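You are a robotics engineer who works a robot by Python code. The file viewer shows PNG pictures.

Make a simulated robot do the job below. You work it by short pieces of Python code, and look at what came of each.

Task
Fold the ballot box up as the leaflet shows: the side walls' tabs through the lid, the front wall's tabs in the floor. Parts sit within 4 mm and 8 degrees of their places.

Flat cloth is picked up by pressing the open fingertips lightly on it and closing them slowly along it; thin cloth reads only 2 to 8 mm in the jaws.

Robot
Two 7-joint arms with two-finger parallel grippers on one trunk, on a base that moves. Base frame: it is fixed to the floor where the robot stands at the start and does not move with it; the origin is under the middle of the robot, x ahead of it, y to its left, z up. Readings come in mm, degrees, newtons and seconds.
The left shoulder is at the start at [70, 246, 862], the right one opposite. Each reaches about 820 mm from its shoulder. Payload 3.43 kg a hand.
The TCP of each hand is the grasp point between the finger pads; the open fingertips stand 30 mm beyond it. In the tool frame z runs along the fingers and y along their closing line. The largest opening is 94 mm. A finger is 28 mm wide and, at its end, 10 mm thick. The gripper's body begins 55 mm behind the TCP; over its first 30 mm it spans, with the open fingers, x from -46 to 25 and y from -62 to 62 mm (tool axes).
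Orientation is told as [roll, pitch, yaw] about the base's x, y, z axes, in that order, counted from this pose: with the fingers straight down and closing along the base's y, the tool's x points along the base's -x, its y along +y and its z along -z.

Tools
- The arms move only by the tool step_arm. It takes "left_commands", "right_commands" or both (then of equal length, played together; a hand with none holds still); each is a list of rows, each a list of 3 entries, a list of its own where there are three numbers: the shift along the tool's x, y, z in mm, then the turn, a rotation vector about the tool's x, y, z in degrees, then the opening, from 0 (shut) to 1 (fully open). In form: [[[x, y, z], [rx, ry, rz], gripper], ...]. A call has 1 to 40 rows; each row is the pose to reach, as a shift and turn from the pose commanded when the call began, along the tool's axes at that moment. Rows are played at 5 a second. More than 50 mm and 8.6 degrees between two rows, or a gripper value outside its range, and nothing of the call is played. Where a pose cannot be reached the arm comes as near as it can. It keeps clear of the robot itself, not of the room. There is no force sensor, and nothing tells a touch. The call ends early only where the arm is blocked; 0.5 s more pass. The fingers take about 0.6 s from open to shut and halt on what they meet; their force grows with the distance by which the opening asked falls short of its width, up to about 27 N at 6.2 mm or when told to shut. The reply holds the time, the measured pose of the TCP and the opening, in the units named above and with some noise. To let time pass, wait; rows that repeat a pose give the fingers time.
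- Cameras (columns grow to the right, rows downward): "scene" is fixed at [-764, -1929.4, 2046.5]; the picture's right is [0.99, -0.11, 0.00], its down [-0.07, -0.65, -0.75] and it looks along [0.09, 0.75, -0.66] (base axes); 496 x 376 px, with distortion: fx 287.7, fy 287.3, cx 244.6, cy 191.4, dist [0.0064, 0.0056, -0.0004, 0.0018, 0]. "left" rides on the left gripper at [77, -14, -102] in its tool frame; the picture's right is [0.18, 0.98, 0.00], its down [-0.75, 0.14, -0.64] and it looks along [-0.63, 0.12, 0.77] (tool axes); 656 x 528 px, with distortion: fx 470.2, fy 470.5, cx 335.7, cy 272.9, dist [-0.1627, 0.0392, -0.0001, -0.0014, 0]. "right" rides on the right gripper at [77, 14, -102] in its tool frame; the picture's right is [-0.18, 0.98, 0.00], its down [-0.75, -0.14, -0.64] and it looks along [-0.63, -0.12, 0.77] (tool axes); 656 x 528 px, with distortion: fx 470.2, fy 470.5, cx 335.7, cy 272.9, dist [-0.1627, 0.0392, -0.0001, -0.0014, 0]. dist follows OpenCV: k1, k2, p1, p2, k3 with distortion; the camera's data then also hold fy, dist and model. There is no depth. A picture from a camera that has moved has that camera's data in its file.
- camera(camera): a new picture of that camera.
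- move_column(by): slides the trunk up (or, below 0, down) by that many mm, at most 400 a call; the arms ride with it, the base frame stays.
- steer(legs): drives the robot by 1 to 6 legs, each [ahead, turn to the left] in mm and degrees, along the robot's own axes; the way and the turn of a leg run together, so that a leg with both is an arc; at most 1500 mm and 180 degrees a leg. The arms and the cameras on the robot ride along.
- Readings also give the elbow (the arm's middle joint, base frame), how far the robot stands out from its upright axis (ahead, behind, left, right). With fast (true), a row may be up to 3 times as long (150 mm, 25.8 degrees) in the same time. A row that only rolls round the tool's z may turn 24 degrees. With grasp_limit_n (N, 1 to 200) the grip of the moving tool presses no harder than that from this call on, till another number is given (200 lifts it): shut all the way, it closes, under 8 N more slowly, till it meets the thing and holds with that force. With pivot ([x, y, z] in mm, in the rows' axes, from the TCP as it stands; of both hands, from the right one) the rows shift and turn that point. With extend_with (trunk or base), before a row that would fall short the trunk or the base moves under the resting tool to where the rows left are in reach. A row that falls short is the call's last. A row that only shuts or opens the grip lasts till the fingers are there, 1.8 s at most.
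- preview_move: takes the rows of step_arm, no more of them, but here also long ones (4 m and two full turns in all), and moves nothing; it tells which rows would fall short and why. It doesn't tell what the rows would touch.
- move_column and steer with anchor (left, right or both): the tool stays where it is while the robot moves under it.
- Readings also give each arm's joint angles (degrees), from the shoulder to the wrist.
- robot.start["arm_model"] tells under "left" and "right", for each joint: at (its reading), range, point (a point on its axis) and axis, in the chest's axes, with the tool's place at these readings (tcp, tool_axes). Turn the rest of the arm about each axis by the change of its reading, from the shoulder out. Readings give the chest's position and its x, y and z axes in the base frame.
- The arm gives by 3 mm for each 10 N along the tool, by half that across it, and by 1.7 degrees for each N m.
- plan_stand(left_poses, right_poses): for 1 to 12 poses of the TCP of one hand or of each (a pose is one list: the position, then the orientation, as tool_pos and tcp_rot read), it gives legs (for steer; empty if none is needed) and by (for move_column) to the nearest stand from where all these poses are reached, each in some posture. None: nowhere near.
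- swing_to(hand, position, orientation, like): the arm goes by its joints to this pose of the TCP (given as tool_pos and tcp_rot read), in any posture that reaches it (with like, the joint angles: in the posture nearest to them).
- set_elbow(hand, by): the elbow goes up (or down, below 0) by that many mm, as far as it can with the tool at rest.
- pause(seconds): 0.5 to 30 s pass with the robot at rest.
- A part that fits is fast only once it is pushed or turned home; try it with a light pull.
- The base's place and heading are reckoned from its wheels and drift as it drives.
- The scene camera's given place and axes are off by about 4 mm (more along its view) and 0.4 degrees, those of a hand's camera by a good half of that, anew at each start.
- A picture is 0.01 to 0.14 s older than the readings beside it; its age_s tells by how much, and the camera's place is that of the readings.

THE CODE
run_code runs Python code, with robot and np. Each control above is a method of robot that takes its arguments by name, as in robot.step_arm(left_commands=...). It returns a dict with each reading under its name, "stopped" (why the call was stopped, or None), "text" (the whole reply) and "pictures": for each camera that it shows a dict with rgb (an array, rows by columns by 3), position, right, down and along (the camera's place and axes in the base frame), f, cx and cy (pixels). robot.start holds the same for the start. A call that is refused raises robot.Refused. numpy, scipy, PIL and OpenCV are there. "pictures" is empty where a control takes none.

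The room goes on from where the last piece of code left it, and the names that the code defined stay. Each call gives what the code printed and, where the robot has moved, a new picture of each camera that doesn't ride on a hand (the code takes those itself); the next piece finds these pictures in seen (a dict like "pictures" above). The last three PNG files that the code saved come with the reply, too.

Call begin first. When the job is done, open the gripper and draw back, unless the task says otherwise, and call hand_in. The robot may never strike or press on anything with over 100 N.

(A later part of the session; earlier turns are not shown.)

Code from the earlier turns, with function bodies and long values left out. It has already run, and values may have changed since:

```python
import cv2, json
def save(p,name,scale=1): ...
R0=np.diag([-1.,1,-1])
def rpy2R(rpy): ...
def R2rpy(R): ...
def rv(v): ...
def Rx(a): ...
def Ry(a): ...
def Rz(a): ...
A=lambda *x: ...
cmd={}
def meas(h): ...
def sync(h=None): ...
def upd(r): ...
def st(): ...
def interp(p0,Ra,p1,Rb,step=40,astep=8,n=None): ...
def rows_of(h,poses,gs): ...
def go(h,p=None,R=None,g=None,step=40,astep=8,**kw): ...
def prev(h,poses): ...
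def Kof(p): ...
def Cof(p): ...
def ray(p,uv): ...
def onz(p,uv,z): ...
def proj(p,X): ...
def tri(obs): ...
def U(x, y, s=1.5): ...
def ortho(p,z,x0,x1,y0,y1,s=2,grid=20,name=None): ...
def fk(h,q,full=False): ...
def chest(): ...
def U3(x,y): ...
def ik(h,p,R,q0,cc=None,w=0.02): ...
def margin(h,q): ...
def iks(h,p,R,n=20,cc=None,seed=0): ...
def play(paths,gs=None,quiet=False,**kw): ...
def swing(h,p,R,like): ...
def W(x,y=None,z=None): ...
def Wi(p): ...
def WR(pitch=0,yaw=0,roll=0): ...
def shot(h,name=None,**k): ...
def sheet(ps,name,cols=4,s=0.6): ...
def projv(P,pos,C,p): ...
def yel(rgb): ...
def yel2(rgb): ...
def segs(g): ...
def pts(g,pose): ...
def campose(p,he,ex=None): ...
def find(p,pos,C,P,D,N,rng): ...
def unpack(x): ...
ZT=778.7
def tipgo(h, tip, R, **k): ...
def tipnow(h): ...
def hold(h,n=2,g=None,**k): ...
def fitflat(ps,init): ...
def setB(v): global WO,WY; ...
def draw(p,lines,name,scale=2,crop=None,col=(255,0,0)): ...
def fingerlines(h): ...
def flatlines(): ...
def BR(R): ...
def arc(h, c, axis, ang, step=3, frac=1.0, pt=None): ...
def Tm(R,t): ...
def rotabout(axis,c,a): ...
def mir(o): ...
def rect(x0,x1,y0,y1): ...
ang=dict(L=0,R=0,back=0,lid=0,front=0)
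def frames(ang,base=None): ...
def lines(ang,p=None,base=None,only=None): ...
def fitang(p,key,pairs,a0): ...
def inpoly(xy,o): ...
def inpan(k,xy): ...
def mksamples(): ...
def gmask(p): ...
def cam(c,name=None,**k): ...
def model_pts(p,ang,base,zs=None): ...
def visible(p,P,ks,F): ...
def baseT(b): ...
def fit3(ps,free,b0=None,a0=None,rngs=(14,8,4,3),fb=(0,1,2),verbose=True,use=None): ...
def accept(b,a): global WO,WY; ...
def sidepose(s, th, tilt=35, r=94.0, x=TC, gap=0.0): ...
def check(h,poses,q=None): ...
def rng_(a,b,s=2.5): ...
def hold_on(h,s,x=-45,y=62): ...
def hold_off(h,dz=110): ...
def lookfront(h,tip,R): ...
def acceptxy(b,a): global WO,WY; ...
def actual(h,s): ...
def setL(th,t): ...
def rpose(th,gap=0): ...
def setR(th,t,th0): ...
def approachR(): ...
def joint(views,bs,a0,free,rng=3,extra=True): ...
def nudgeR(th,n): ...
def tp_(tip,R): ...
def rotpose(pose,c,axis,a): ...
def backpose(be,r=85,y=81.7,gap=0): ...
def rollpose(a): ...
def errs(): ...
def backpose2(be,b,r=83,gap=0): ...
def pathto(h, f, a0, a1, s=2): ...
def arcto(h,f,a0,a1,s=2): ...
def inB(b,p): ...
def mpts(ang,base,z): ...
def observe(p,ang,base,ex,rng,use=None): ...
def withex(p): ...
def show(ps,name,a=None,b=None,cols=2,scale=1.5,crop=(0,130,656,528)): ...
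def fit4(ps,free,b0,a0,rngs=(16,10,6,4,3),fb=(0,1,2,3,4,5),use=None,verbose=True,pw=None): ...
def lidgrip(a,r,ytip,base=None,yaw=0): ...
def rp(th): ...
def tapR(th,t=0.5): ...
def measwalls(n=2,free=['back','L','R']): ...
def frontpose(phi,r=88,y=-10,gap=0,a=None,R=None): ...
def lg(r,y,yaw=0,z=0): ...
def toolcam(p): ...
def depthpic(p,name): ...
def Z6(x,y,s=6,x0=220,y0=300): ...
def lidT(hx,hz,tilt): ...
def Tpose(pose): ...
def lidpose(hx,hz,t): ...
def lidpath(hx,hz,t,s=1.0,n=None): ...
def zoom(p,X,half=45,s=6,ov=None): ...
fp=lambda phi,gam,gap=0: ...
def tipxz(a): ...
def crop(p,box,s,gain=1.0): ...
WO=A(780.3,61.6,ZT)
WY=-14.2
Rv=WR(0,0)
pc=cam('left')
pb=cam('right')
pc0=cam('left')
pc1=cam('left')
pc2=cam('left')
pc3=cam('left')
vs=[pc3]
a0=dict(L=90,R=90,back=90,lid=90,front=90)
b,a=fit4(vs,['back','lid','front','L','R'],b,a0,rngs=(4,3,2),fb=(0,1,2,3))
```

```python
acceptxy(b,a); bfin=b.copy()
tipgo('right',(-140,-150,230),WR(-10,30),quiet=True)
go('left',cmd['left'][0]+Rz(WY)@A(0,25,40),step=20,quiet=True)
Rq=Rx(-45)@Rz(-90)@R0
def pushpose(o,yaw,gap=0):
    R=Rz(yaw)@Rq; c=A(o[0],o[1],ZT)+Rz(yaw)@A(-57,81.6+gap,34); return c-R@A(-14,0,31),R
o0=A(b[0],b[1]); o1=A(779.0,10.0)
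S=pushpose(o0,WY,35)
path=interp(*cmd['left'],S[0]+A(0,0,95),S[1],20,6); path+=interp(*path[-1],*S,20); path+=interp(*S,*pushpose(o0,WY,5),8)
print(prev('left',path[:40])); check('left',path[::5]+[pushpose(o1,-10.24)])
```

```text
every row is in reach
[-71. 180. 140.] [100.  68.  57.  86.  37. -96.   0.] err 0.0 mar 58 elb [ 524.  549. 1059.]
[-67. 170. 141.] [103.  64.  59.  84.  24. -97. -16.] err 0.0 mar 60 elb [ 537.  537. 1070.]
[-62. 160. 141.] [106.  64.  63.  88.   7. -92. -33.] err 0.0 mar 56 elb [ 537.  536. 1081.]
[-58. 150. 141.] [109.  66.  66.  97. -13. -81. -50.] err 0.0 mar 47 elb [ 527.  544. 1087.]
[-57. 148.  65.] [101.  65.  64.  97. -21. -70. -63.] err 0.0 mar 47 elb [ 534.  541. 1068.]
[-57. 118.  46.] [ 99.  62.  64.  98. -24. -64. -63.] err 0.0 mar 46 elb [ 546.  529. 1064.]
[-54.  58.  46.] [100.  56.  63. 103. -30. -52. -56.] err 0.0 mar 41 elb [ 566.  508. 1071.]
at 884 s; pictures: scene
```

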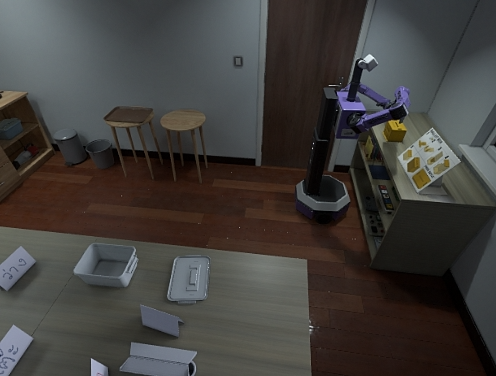

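```python
WY0=WY
ok=play({'left':path},gs={'left':0.6})
print(ok, errs() if callable(errs) else '')
pl=cam('left'); pr=cam('right')
sheet([pl['rgb'],pr['rgb']],'n1.png',2,1)
print(meas('left'),cmd['left'])
```

```text
left at [755.3 191.1 824.1] [-1.000e-01 -4.520e+01 -1.043e+02] err [ 0.5  0.2 -0.6] [-0.2  0.1 -0. ] w 55.9
left err [ 0.4  0.3 -0.6] [-0.2   0.07 -0.04] 55.9
right err [ 0.2  0.1 -0.4] [-0.01  0.22  0.05] 93.5
True None
(array([755.3, 191.1, 824.1]), array([[ 0.17404395,  0.96870836, -0.17695426],
       [ 0.68280163, -0.2481987 , -0.68715306],
       [-0.70957074, -0.00122982, -0.70463314]])) (array([754.83410256, 190.93574979, 824.72081528]), array([[ 1.74998215e-01,  9.68891763e-01, -1.74998215e-01],
       [ 6.85109936e-01, -2.47484849e-01, -6.85109936e-01],
       [-7.07106781e-01, -1.57009246e-16, -7.07106781e-01]]))
at 890 s; pictures: scene, n1.png.png
```

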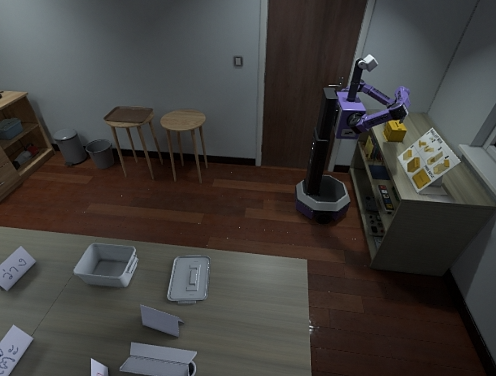

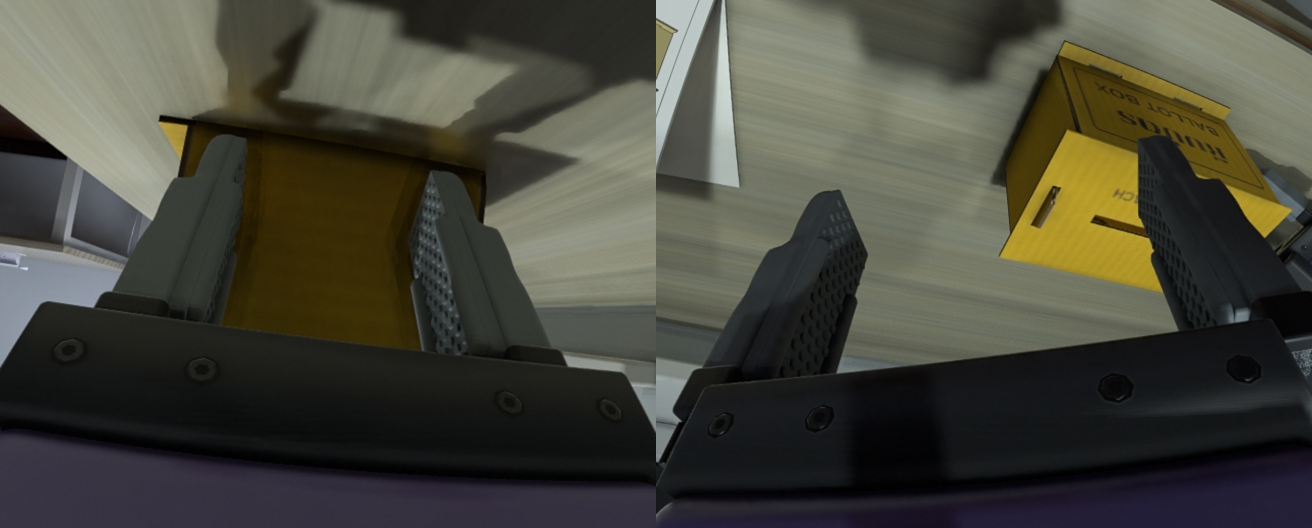

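```python
def pk(k,gap=0): return pushpose(o0+(o1-o0)*k, WY0+(-10.24-WY0)*k, gap)
ps=[pk(0,g) for g in (4,3,2,1,0)]+[pk(k) for k in np.linspace(0.025,0.25,10)]
ok=play({'left':ps}); print(ok)
pl=cam('left'); pr=cam('right')
a90={k:90. for k in ['back','lid','front','L','R']}
a0=dict(ang); a0.update(a90)
print(bfin)
b0=A(bfin).copy(); b0[:2]=o0+(o1-o0)*0.2; b0[2]=WY0+0.8
bb,aa=fit4([pr],[],b0,a0,fb=(0,1,2))
show([pr],'n2',aa,bb,cols=1,scale=1.5,crop=(0,0,656,528))
sheet([pl['rgb'],pr['rgb']],'n2b',2,1)
```

```text
left at [751.  172.5 824.5] [-1.000e-01 -4.520e+01 -1.034e+02] err [ 0.  -0.1 -0.2] [-0.2  0.1 -0.2] w 55.9
True
[780.75382544  62.09313953 -14.32872829 779.62575774   0.
   0.        ]
base [779.63, 49.16, -13.55, 779.63, 0.0, 0.0] {} {'floor': (60, 0.41), 'R': (49, 0.57), 'back': (19, 0.11), 'lid': (69, 0.51), 'front': (54, 0.25)}
at 893 s; pictures: scene, n2.png, n2b.png
```

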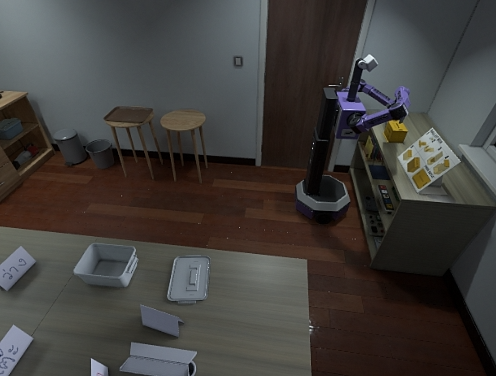

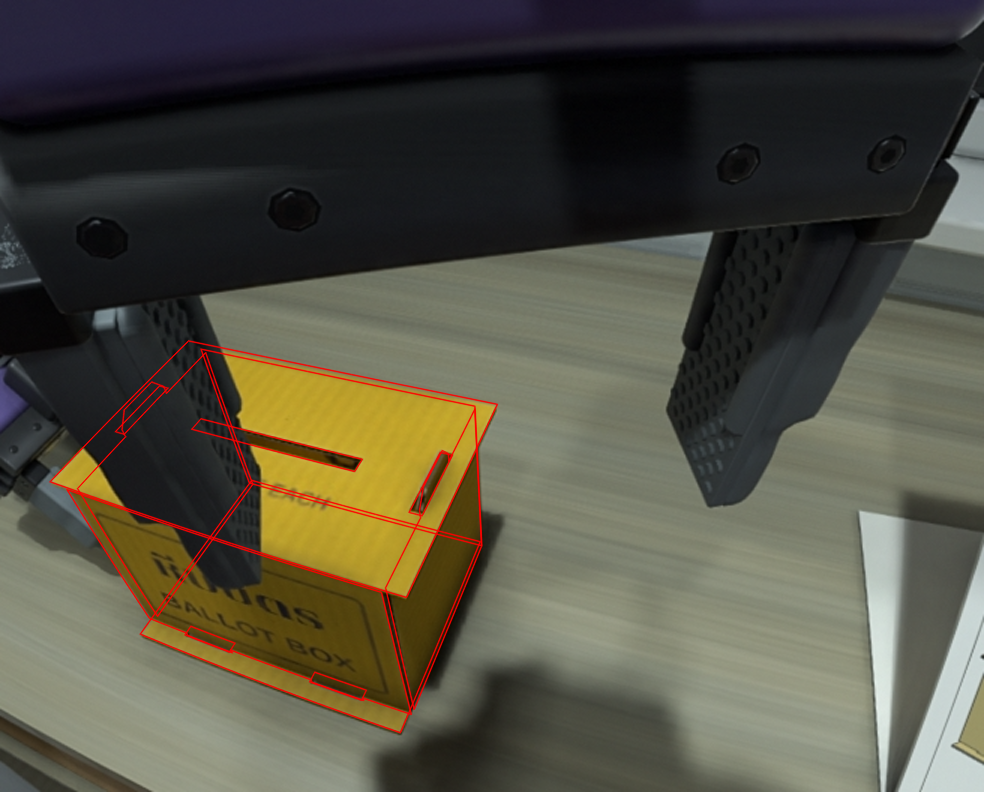

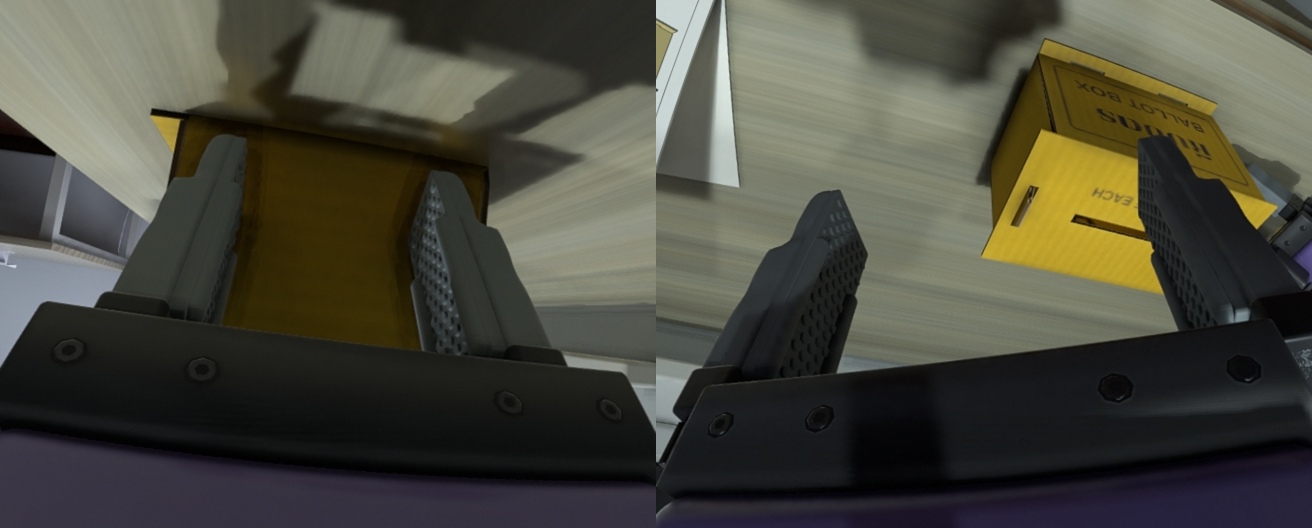

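```python
ps=[pk(k) for k in np.linspace(0.275,0.97,28)]
ok=play({'left':ps}); print(ok)
ps=[pk(0.97,g) for g in (3,8,15,25,35,45)]
ok=play({'left':ps}); print(ok)
pl=cam('left'); pr=cam('right')
b0=A(bfin).copy(); b0[:2]=o0+(o1-o0)*0.97; b0[2]=-10.5
bb,aa=fit4([pr],[],b0,a0,fb=(0,1,2))
show([pr,pl],'n3',aa,bb,cols=2,scale=1.2,crop=(0,0,656,528))
```

```text
left at [744.1 133.6 823.8] [  -0.2  -45.2 -100.4] err [ 0.7  0.2 -0.9] [-0.2  0.2 -0.2] w 55.9
True
left at [751.7 178.4 825. ] [-1.000e-01 -4.520e+01 -1.004e+02] err [0.2 0.7 0.3] [-0.2  0.1 -0.1] w 55.9
True
base [776.8, 11.62, -10.7, 779.63, 0.0, 0.0] {} {'floor': (60, 0.86), 'L': (1, 1.5), 'R': (24, 1.56), 'back': (4, 1.32), 'lid': (95, 0.33), 'front': (56, 0.27)}
at 901 s; pictures: scene, n3.png
```

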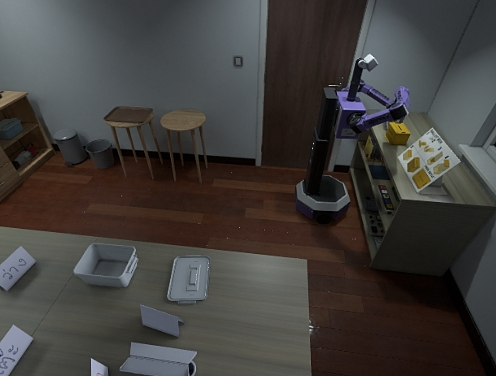

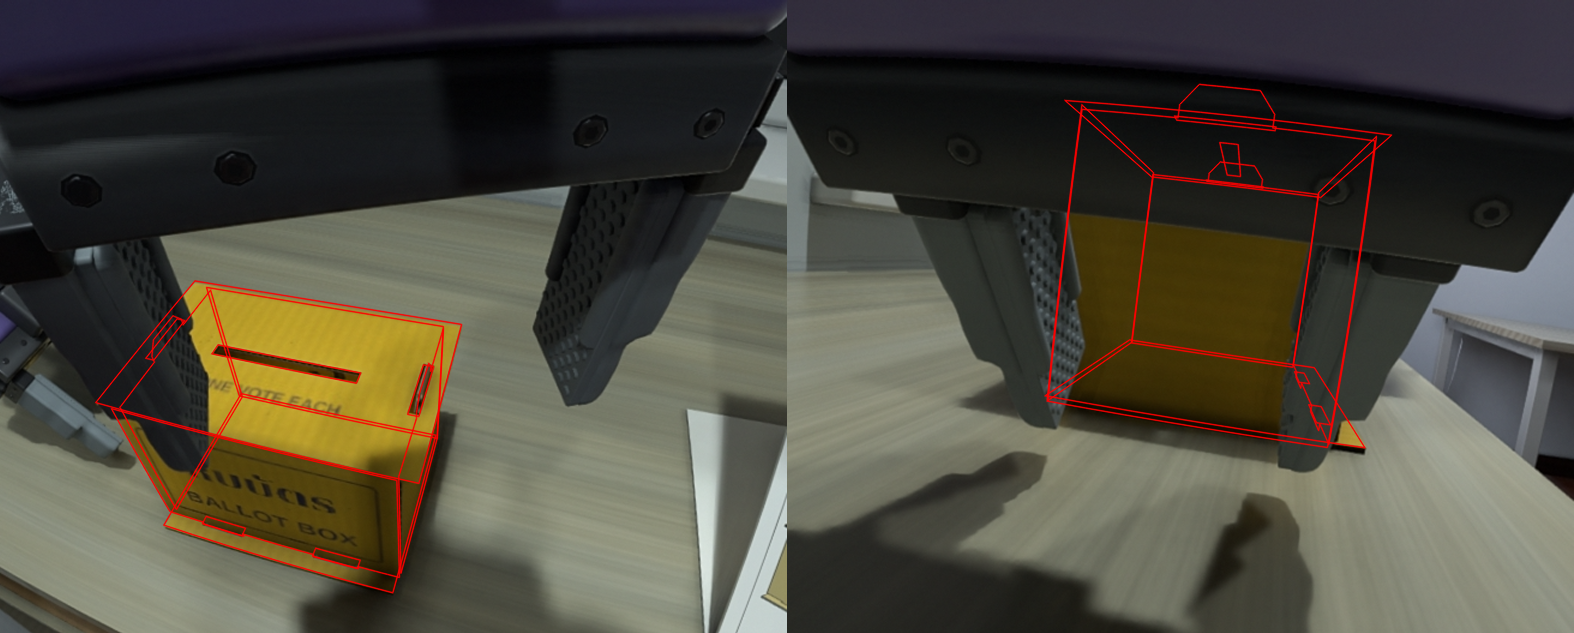

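```python
acceptxy(bb,aa)
ok=go('left',*path[-1],step=10); print(ok)
ok=play({'left':path[::-1][1:]},gs={'left':1.0}); print(ok)
robot.pause(seconds=5)
vs=[cam('left'),cam('right')]
for tip,R in [(A(-150,-90,230),WR(-10,10))]:
    print(tipgo('right',tip,R,g=1.0))
    vs.append(cam('right'))
b2,a2=fit4(vs,['back','lid','front','L','R'],bb,a0,fb=(0,1,2,3))
show(vs,'n4',a2,b2,cols=2,scale=1.2,crop=(0,0,656,528))
sheet([v['rgb'][::-1,::-1].copy() for v in vs],'n4raw',2,1.2)
```

```text
left at [755.8 190.8 824.7] [-1.000e-01 -4.530e+01 -1.044e+02] err [ 1.  -0.1 -0. ] [-0.3  0.1 -0.1] w 55.9
True
left at [757.6 255.2 918.3] [-88.3  -4.7 -17.1] err [ 1.1  0.6 -0.8] [-0.2  0.2 -0.2] w 93.9
True
right at [ 607.1  -48.2 1036.9] [ 0.  -9.6 -0.6] err [-0.4  0.7 -1.3] [0.  0.4 0.1] w 93.5
True
base [776.63, 11.53, -10.5, 778.9, 0.0, 0.0] {'back': 89.94, 'lid': 88.31, 'front': 92.01, 'L': 89.36, 'R': 88.89} {'floor': (170, 0.14), 'L': (52, 0.14), 'R': (37, 0.41), 'back': (16, 0.33), 'lid': (173, 0.09), 'front': (108, 0.21)}
at 913 s; pictures: scene, n4.png, n4raw.png
```

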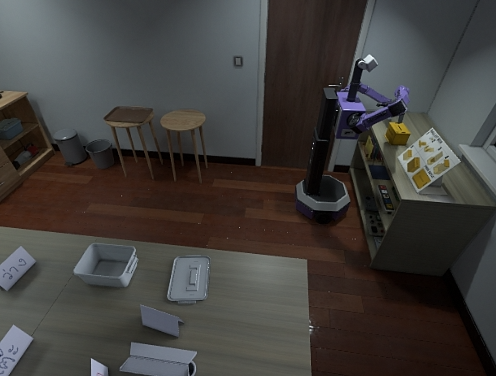

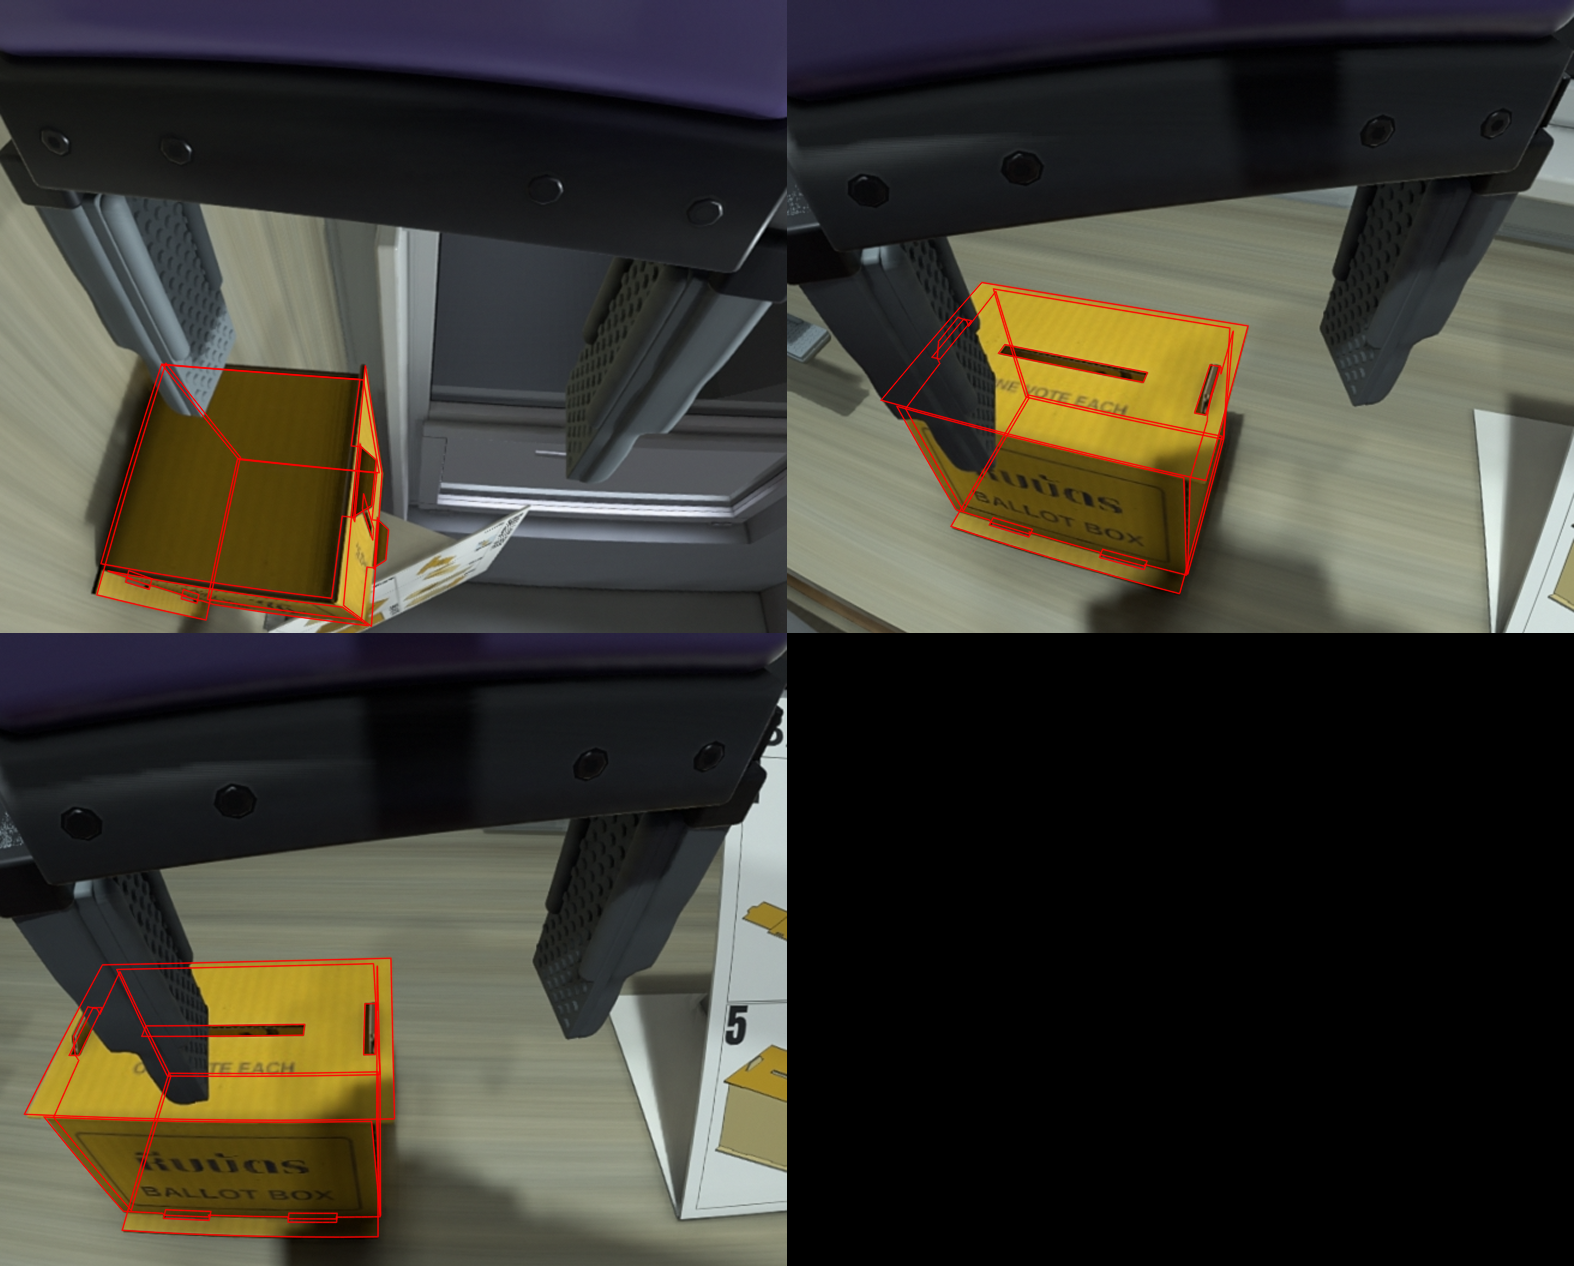

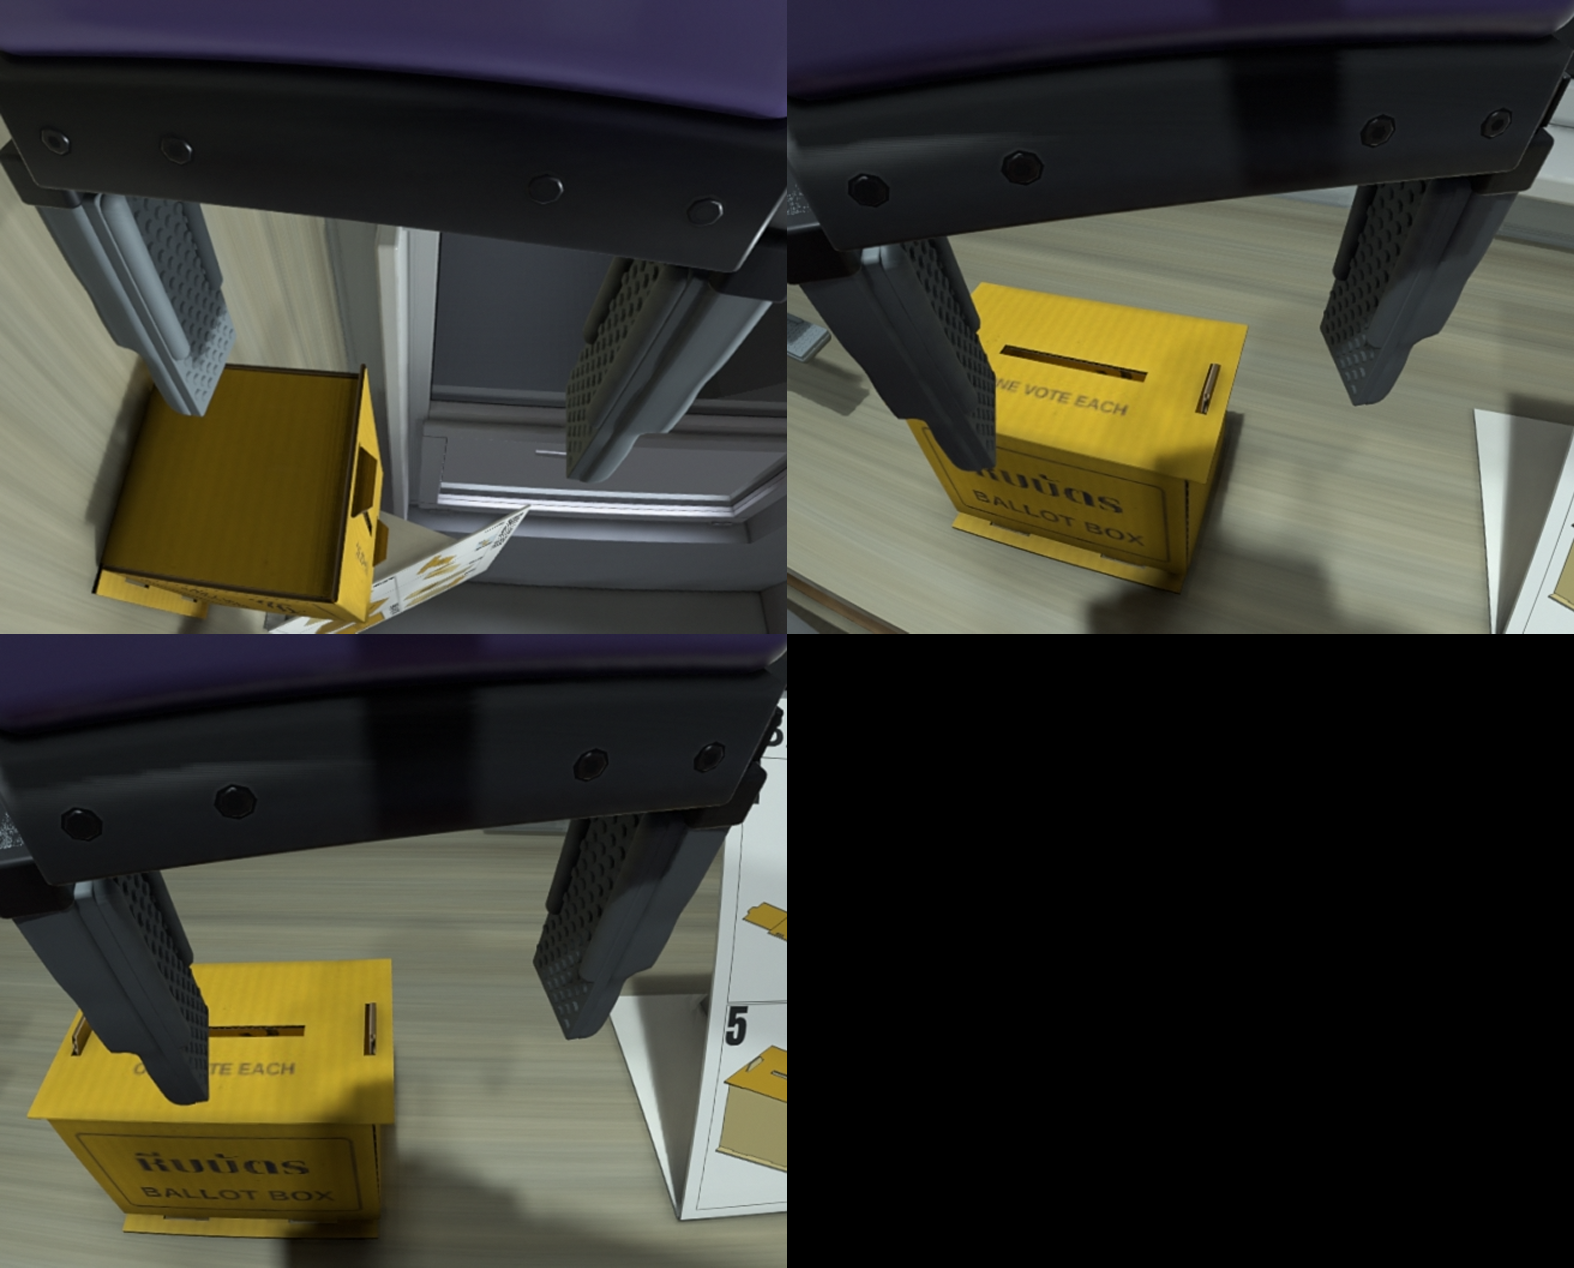

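```python
acceptxy(b2,a2)
Rl=cmd['left'][1]
print('tip now',Wi(cmd['left'][0]+Rl@A(0,0,30)))
Rl2=Rz(3.9)@Rl
vl=[]
for tip in [A(-72,150,140),A(-72,135,110),A(-95,135,110)]:
    print(tipgo('left',tip,Rl2,g=1.0,step=15))
    vl.append(cam('left'))
b3,a3=fit4(vl+vs[1:],['back','lid','front','L','R'],b2,a0,fb=(0,1,2,3),rngs=(6,4,3,3))
show(vl,'n5',a3,b3,cols=2,scale=1.4,crop=(0,130,656,528))
sheet([v['rgb'][::-1,::-1].copy() for v in vl],'n5raw',2,1.3)
```

```text
tip now [-67.34852442 205.49880433 139.34290743]
left at [741.9 200.2 919.9] [-87.9  -4.9 -13.4] err [ 2.  -1.2  0.2] [ 0.1 -0.1 -0.3] w 93.9
True
left at [737.5 186.9 888.4] [-87.9  -4.9 -13.4] err [ 0.4  0.3 -1.3] [ 0.1 -0.1 -0.3] w 93.9
True
left at [714.8 190.5 889.9] [-87.9  -4.9 -13.3] err [ 0.3 -0.3  0.2] [ 0.1 -0.1 -0.2] w 93.9
True
base [776.6, 11.19, -10.48, 779.87, 0.0, 0.0] {'back': 89.75, 'lid': 89.49, 'front': 90.79, 'L': 89.43, 'R': 88.85} {'floor': (263, 0.12), 'L': (179, 0.28), 'R': (58, 0.53), 'back': (55, 0.51), 'lid': (298, 0.16), 'front': (283, 0.24)}
at 917 s; pictures: scene, n5.png, n5raw.png
```

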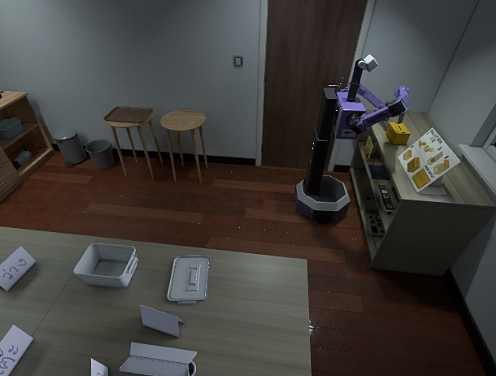

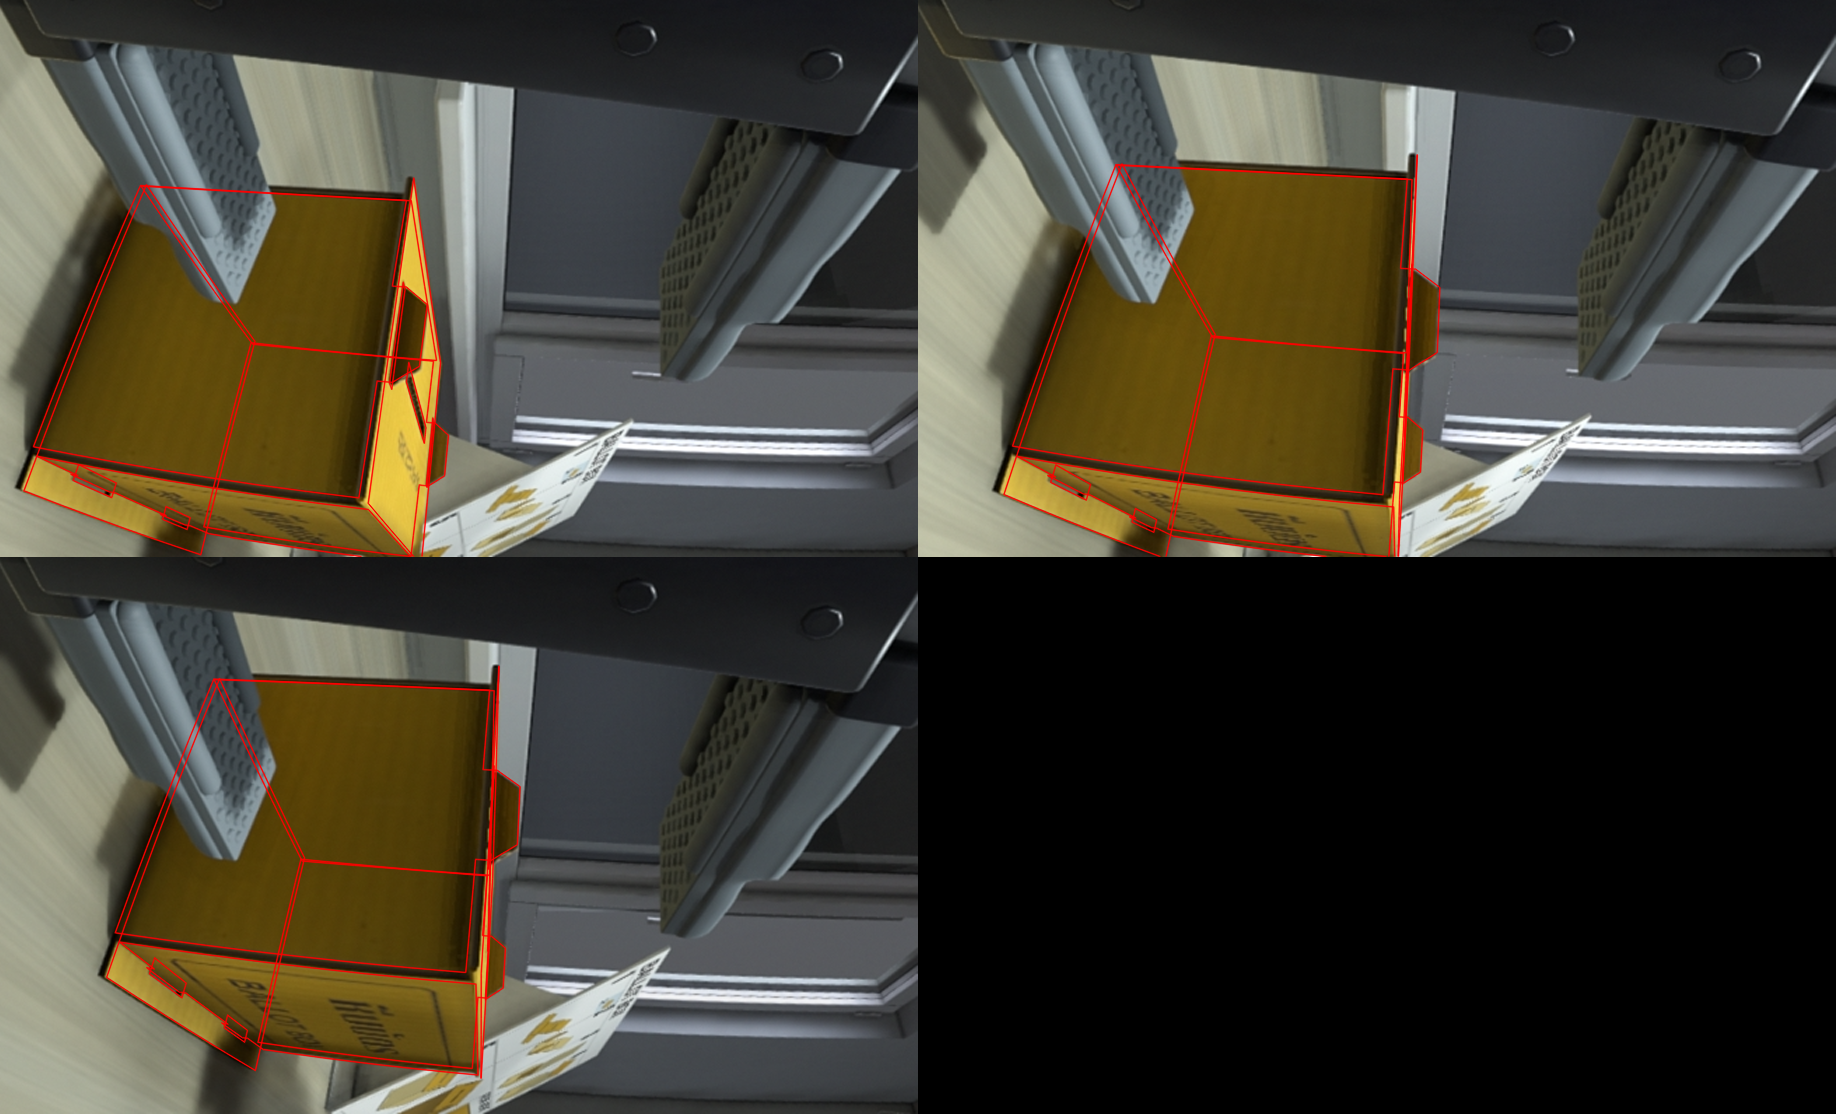

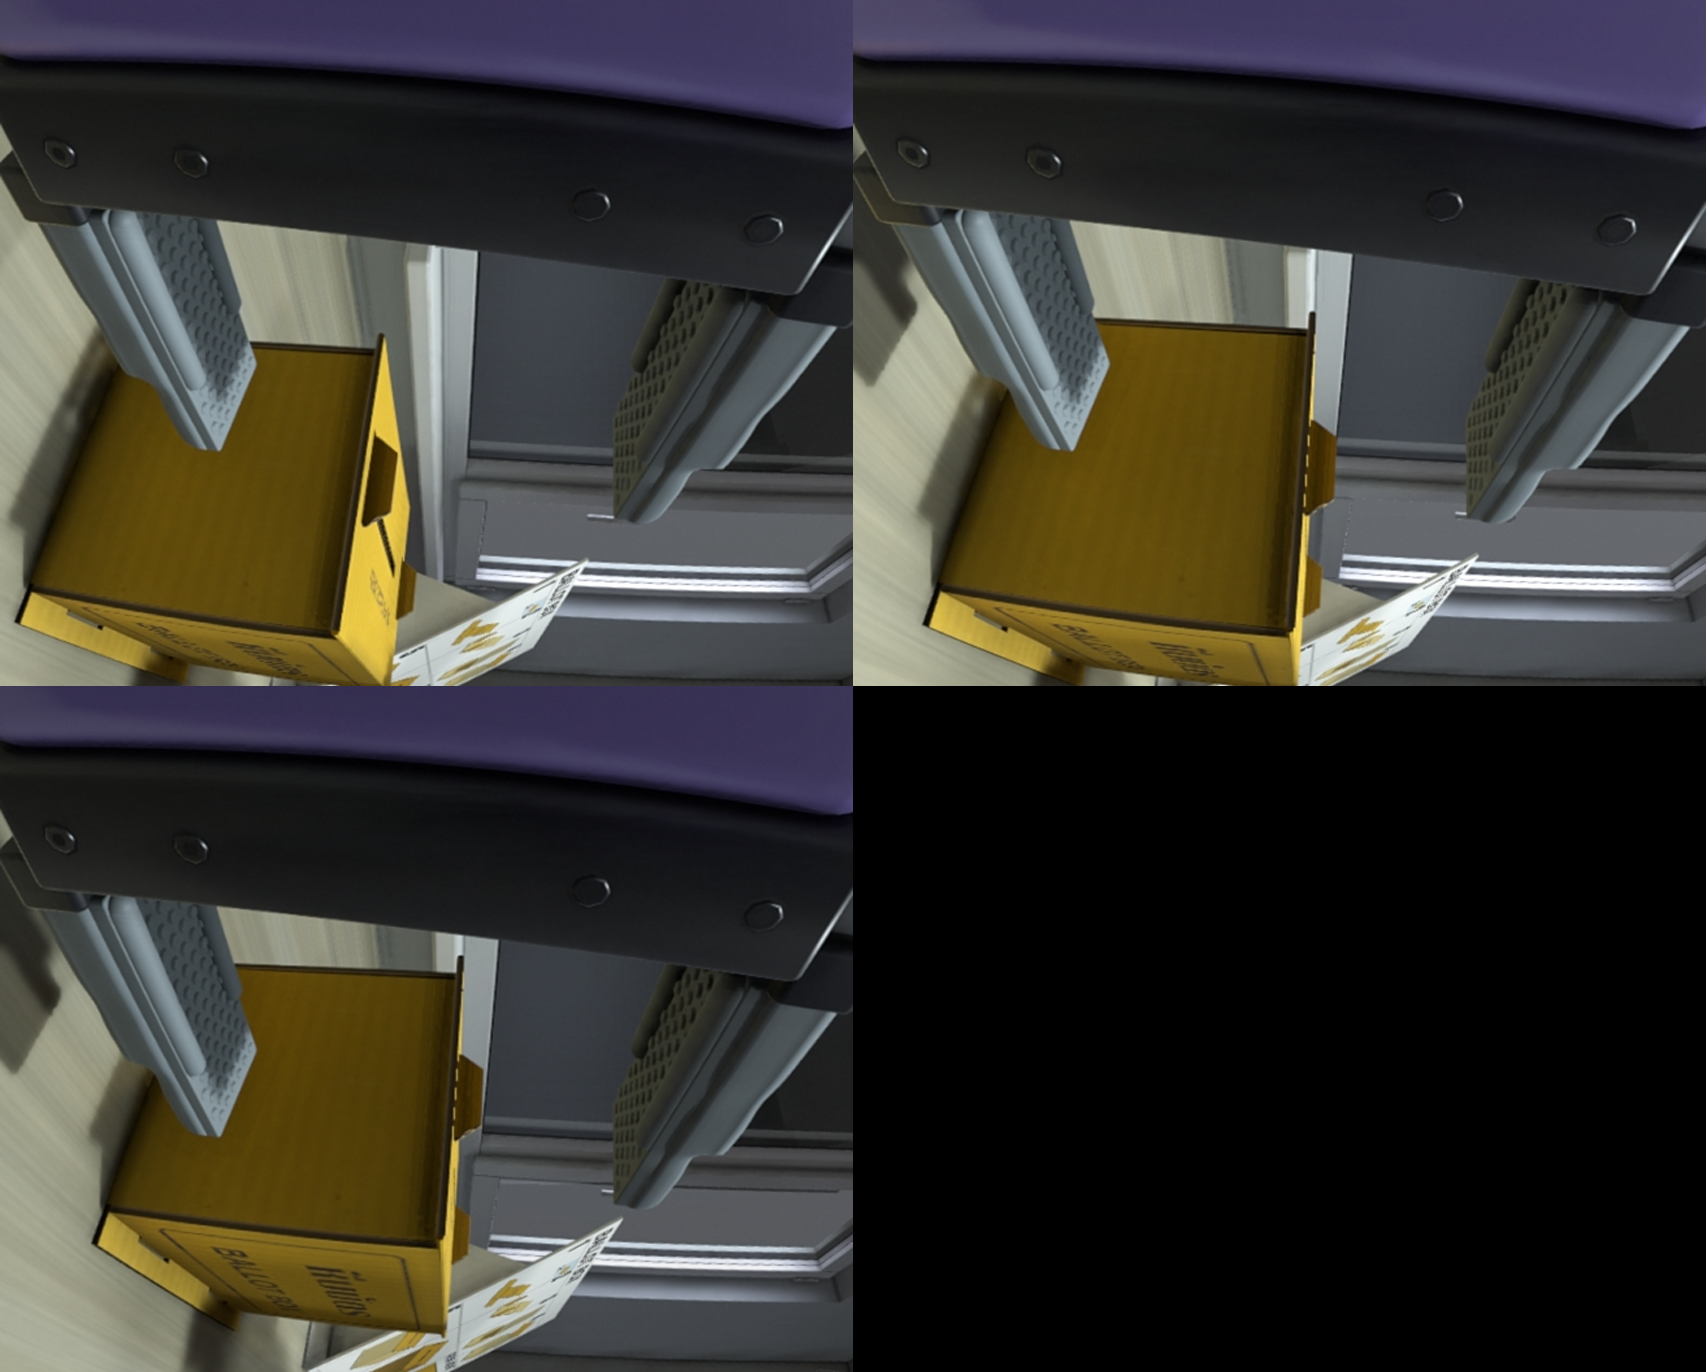

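```python
print(tipgo('left',A(-95,190,150),Rl2,g=1.0,step=20))
print(tipgo('left',A(-110,210,270),Rl2,g=1.0,step=25))
print(tipgo('right',A(-160,-120,290),WR(-10,22),g=1.0,step=25))
r=robot.pause(seconds=10)
vf=[cam('left'),cam('right')]
show(vf,'n6',a3,b3,cols=2,scale=1.2,crop=(0,0,656,528))
sheet([v['rgb'][::-1,::-1].copy() for v in vf],'n6raw',2,1.2)
print(r['text'])
```

```text
left at [726.2 245.3 930.1] [-88.1  -4.8 -13.1] err [1.7 0.4 0.4] [-0.1  0.1 -0.1] w 93.9
True
left at [ 714.6  262.8 1049.8] [-87.7  -4.6 -13.4] err [ 1.2 -4.5  0.1] [ 0.4  0.2 -0.3] w 93.9
True
right at [ 593.1  -78.  1098.4] [ 0.1 -9.8 11.4] err [0.8 0.3 0.2] [ 0.1  0.2 -0.1] w 93.5
True
t: 932.0
left_tool_pos: [713.1, 265.6, 1049.3]
left_tcp_rot: [-87.9, -4.8, -13.2]
left_grip_width: 93.9
left_joint angles: [120.0, 84.3, 58.7, 103.7, 26.6, -87.5, 19.3]
left_elbow: [450.2, 588.8, 1065.7]
right_tool_pos: [593.5, -78.4, 1098.9]
right_tcp_rot: [0.1, -9.8, 11.3]
right_grip_width: 93.5
right_joint angles: [145.6, 39.3, 72.1, 112.6, -18.7, -104.1, 78.0]
right_elbow: [361.8, -349.0, 1249.3]
trunk travel left (down, up): [-632.0, 208.0]
robot x, y, heading: [227.9, 93.6, -10.9]
stands out: [507.0, 272.0, 592.0, 481.0]
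chest position: [228.2, 91.2, 1053.1]
chest axes: [[0.9819, -0.1892, -0.0006], [0.1892, 0.9819, 0.0024], [0.0002, -0.0025, 1.0]]
at 932 s; pictures: scene, n6.png, n6raw.png
```

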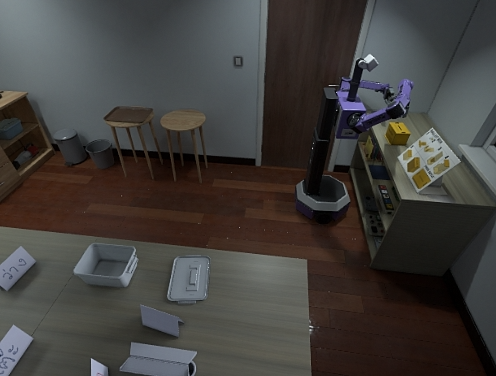

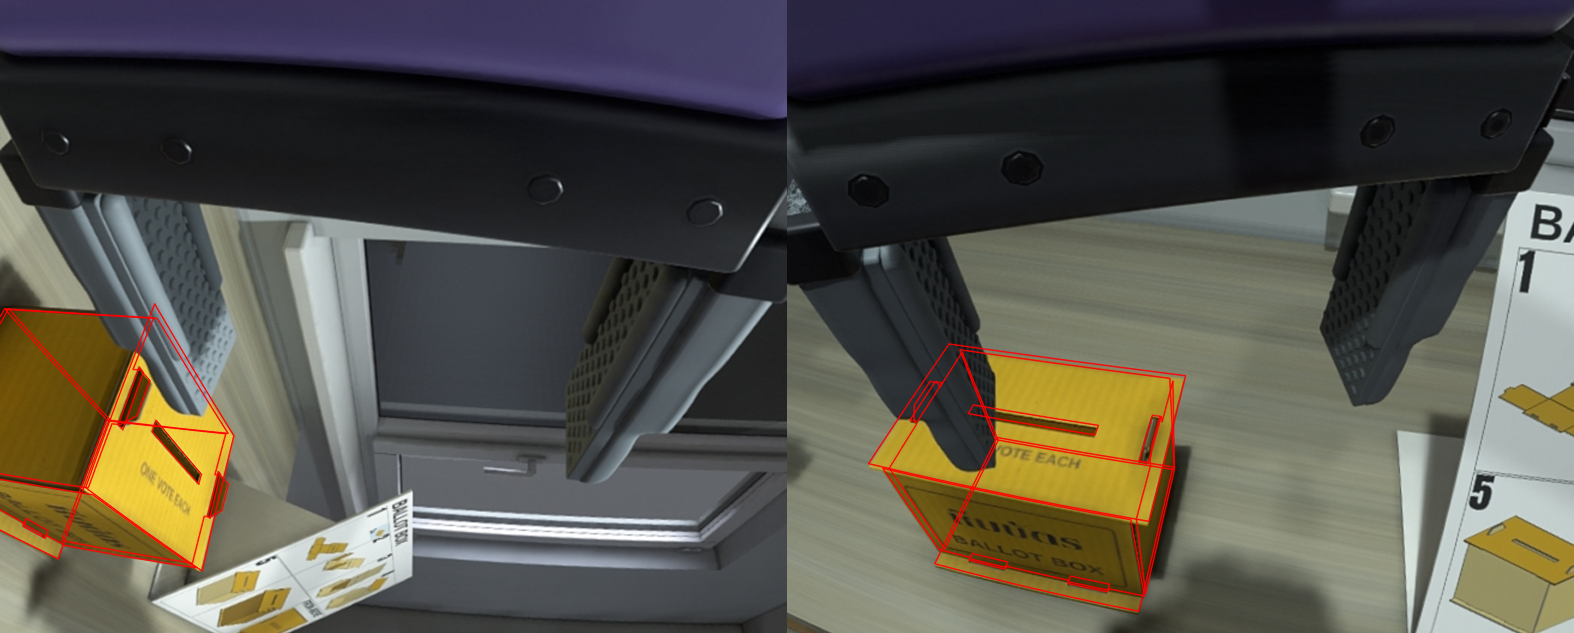

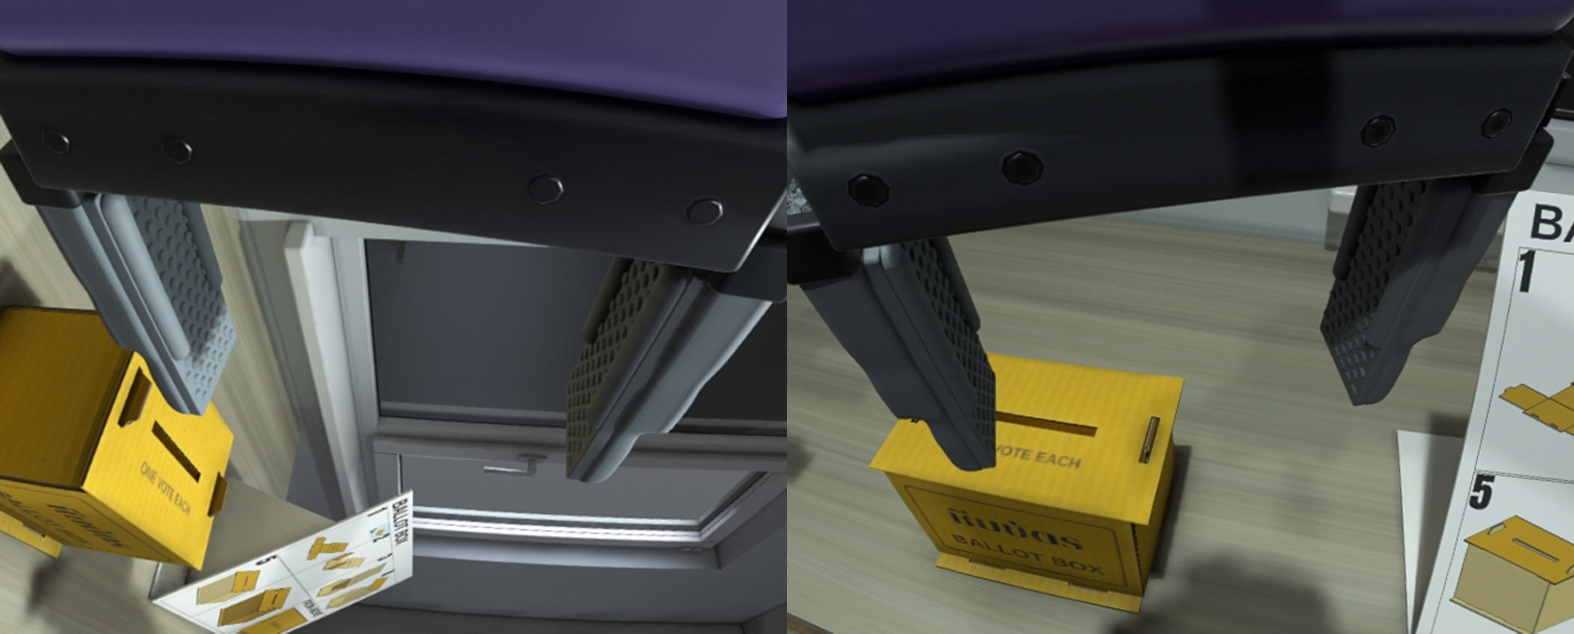

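```python
print(meas('left')[0]-cmd['left'][0])
s0=cam('scene')
print(tipgo('left',A(-110,140,270),Rl2,g=1.0,step=10))
r=robot.pause(seconds=2)
print(r['left_elbow'],r['left_tool_pos'],cmd['left'][0],r['chest position'] if 'chest position' in r else '')
s1=cam('scene')
import cv2
from PIL import Image
cr=lambda s: cv2.resize(s['rgb'][20:240,280:496],None,fx=4,fy=4,interpolation=cv2.INTER_CUBIC)
Image.fromarray(np.hstack([cr(s0),cr(s1)])).save('n7.png')
# room wall on the left: floor line of the wall's skirting in the scene picture
def ray(p,u,v):
    d=p['right']*(u-p['cx'])/p['f']+p['down']*(v-p['cy'])/p['f']+p['along']; return A(d)
for k in ('right','down','along','position'): s1[k]=A(s1[k])
for u,v in [(215,163),(250,165),(300,168),(345,171)]:
    d=ray(s1,u,v); print((u,v),s1['position']+d*(-s1['position'][2]/d[2]))
```

```text
[-0.31899513 -1.7835358  -0.53412906]
left at [ 701.3  197.8 1049.2] [-88.1  -4.9 -13.2] err [ 0.6 -0.7 -0.5] [-0.1 -0.  -0.2] w 93.9
True
[473.8, 579.0, 1073.3] [701.7, 198.1, 1049.1] [ 700.66531539  198.45517207 1049.73412906] [228.6, 93.2, 1051.1]
(215, 163) [-797.33473619  976.7192123     0.        ]
(250, 165) [-377.30644842  886.9103687     0.        ]
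(300, 168) [209.13007119 758.55303591   0.        ]
(345, 171) [721.60367351 640.22976886   0.        ]
at 936 s; pictures: scene, n7.png
```

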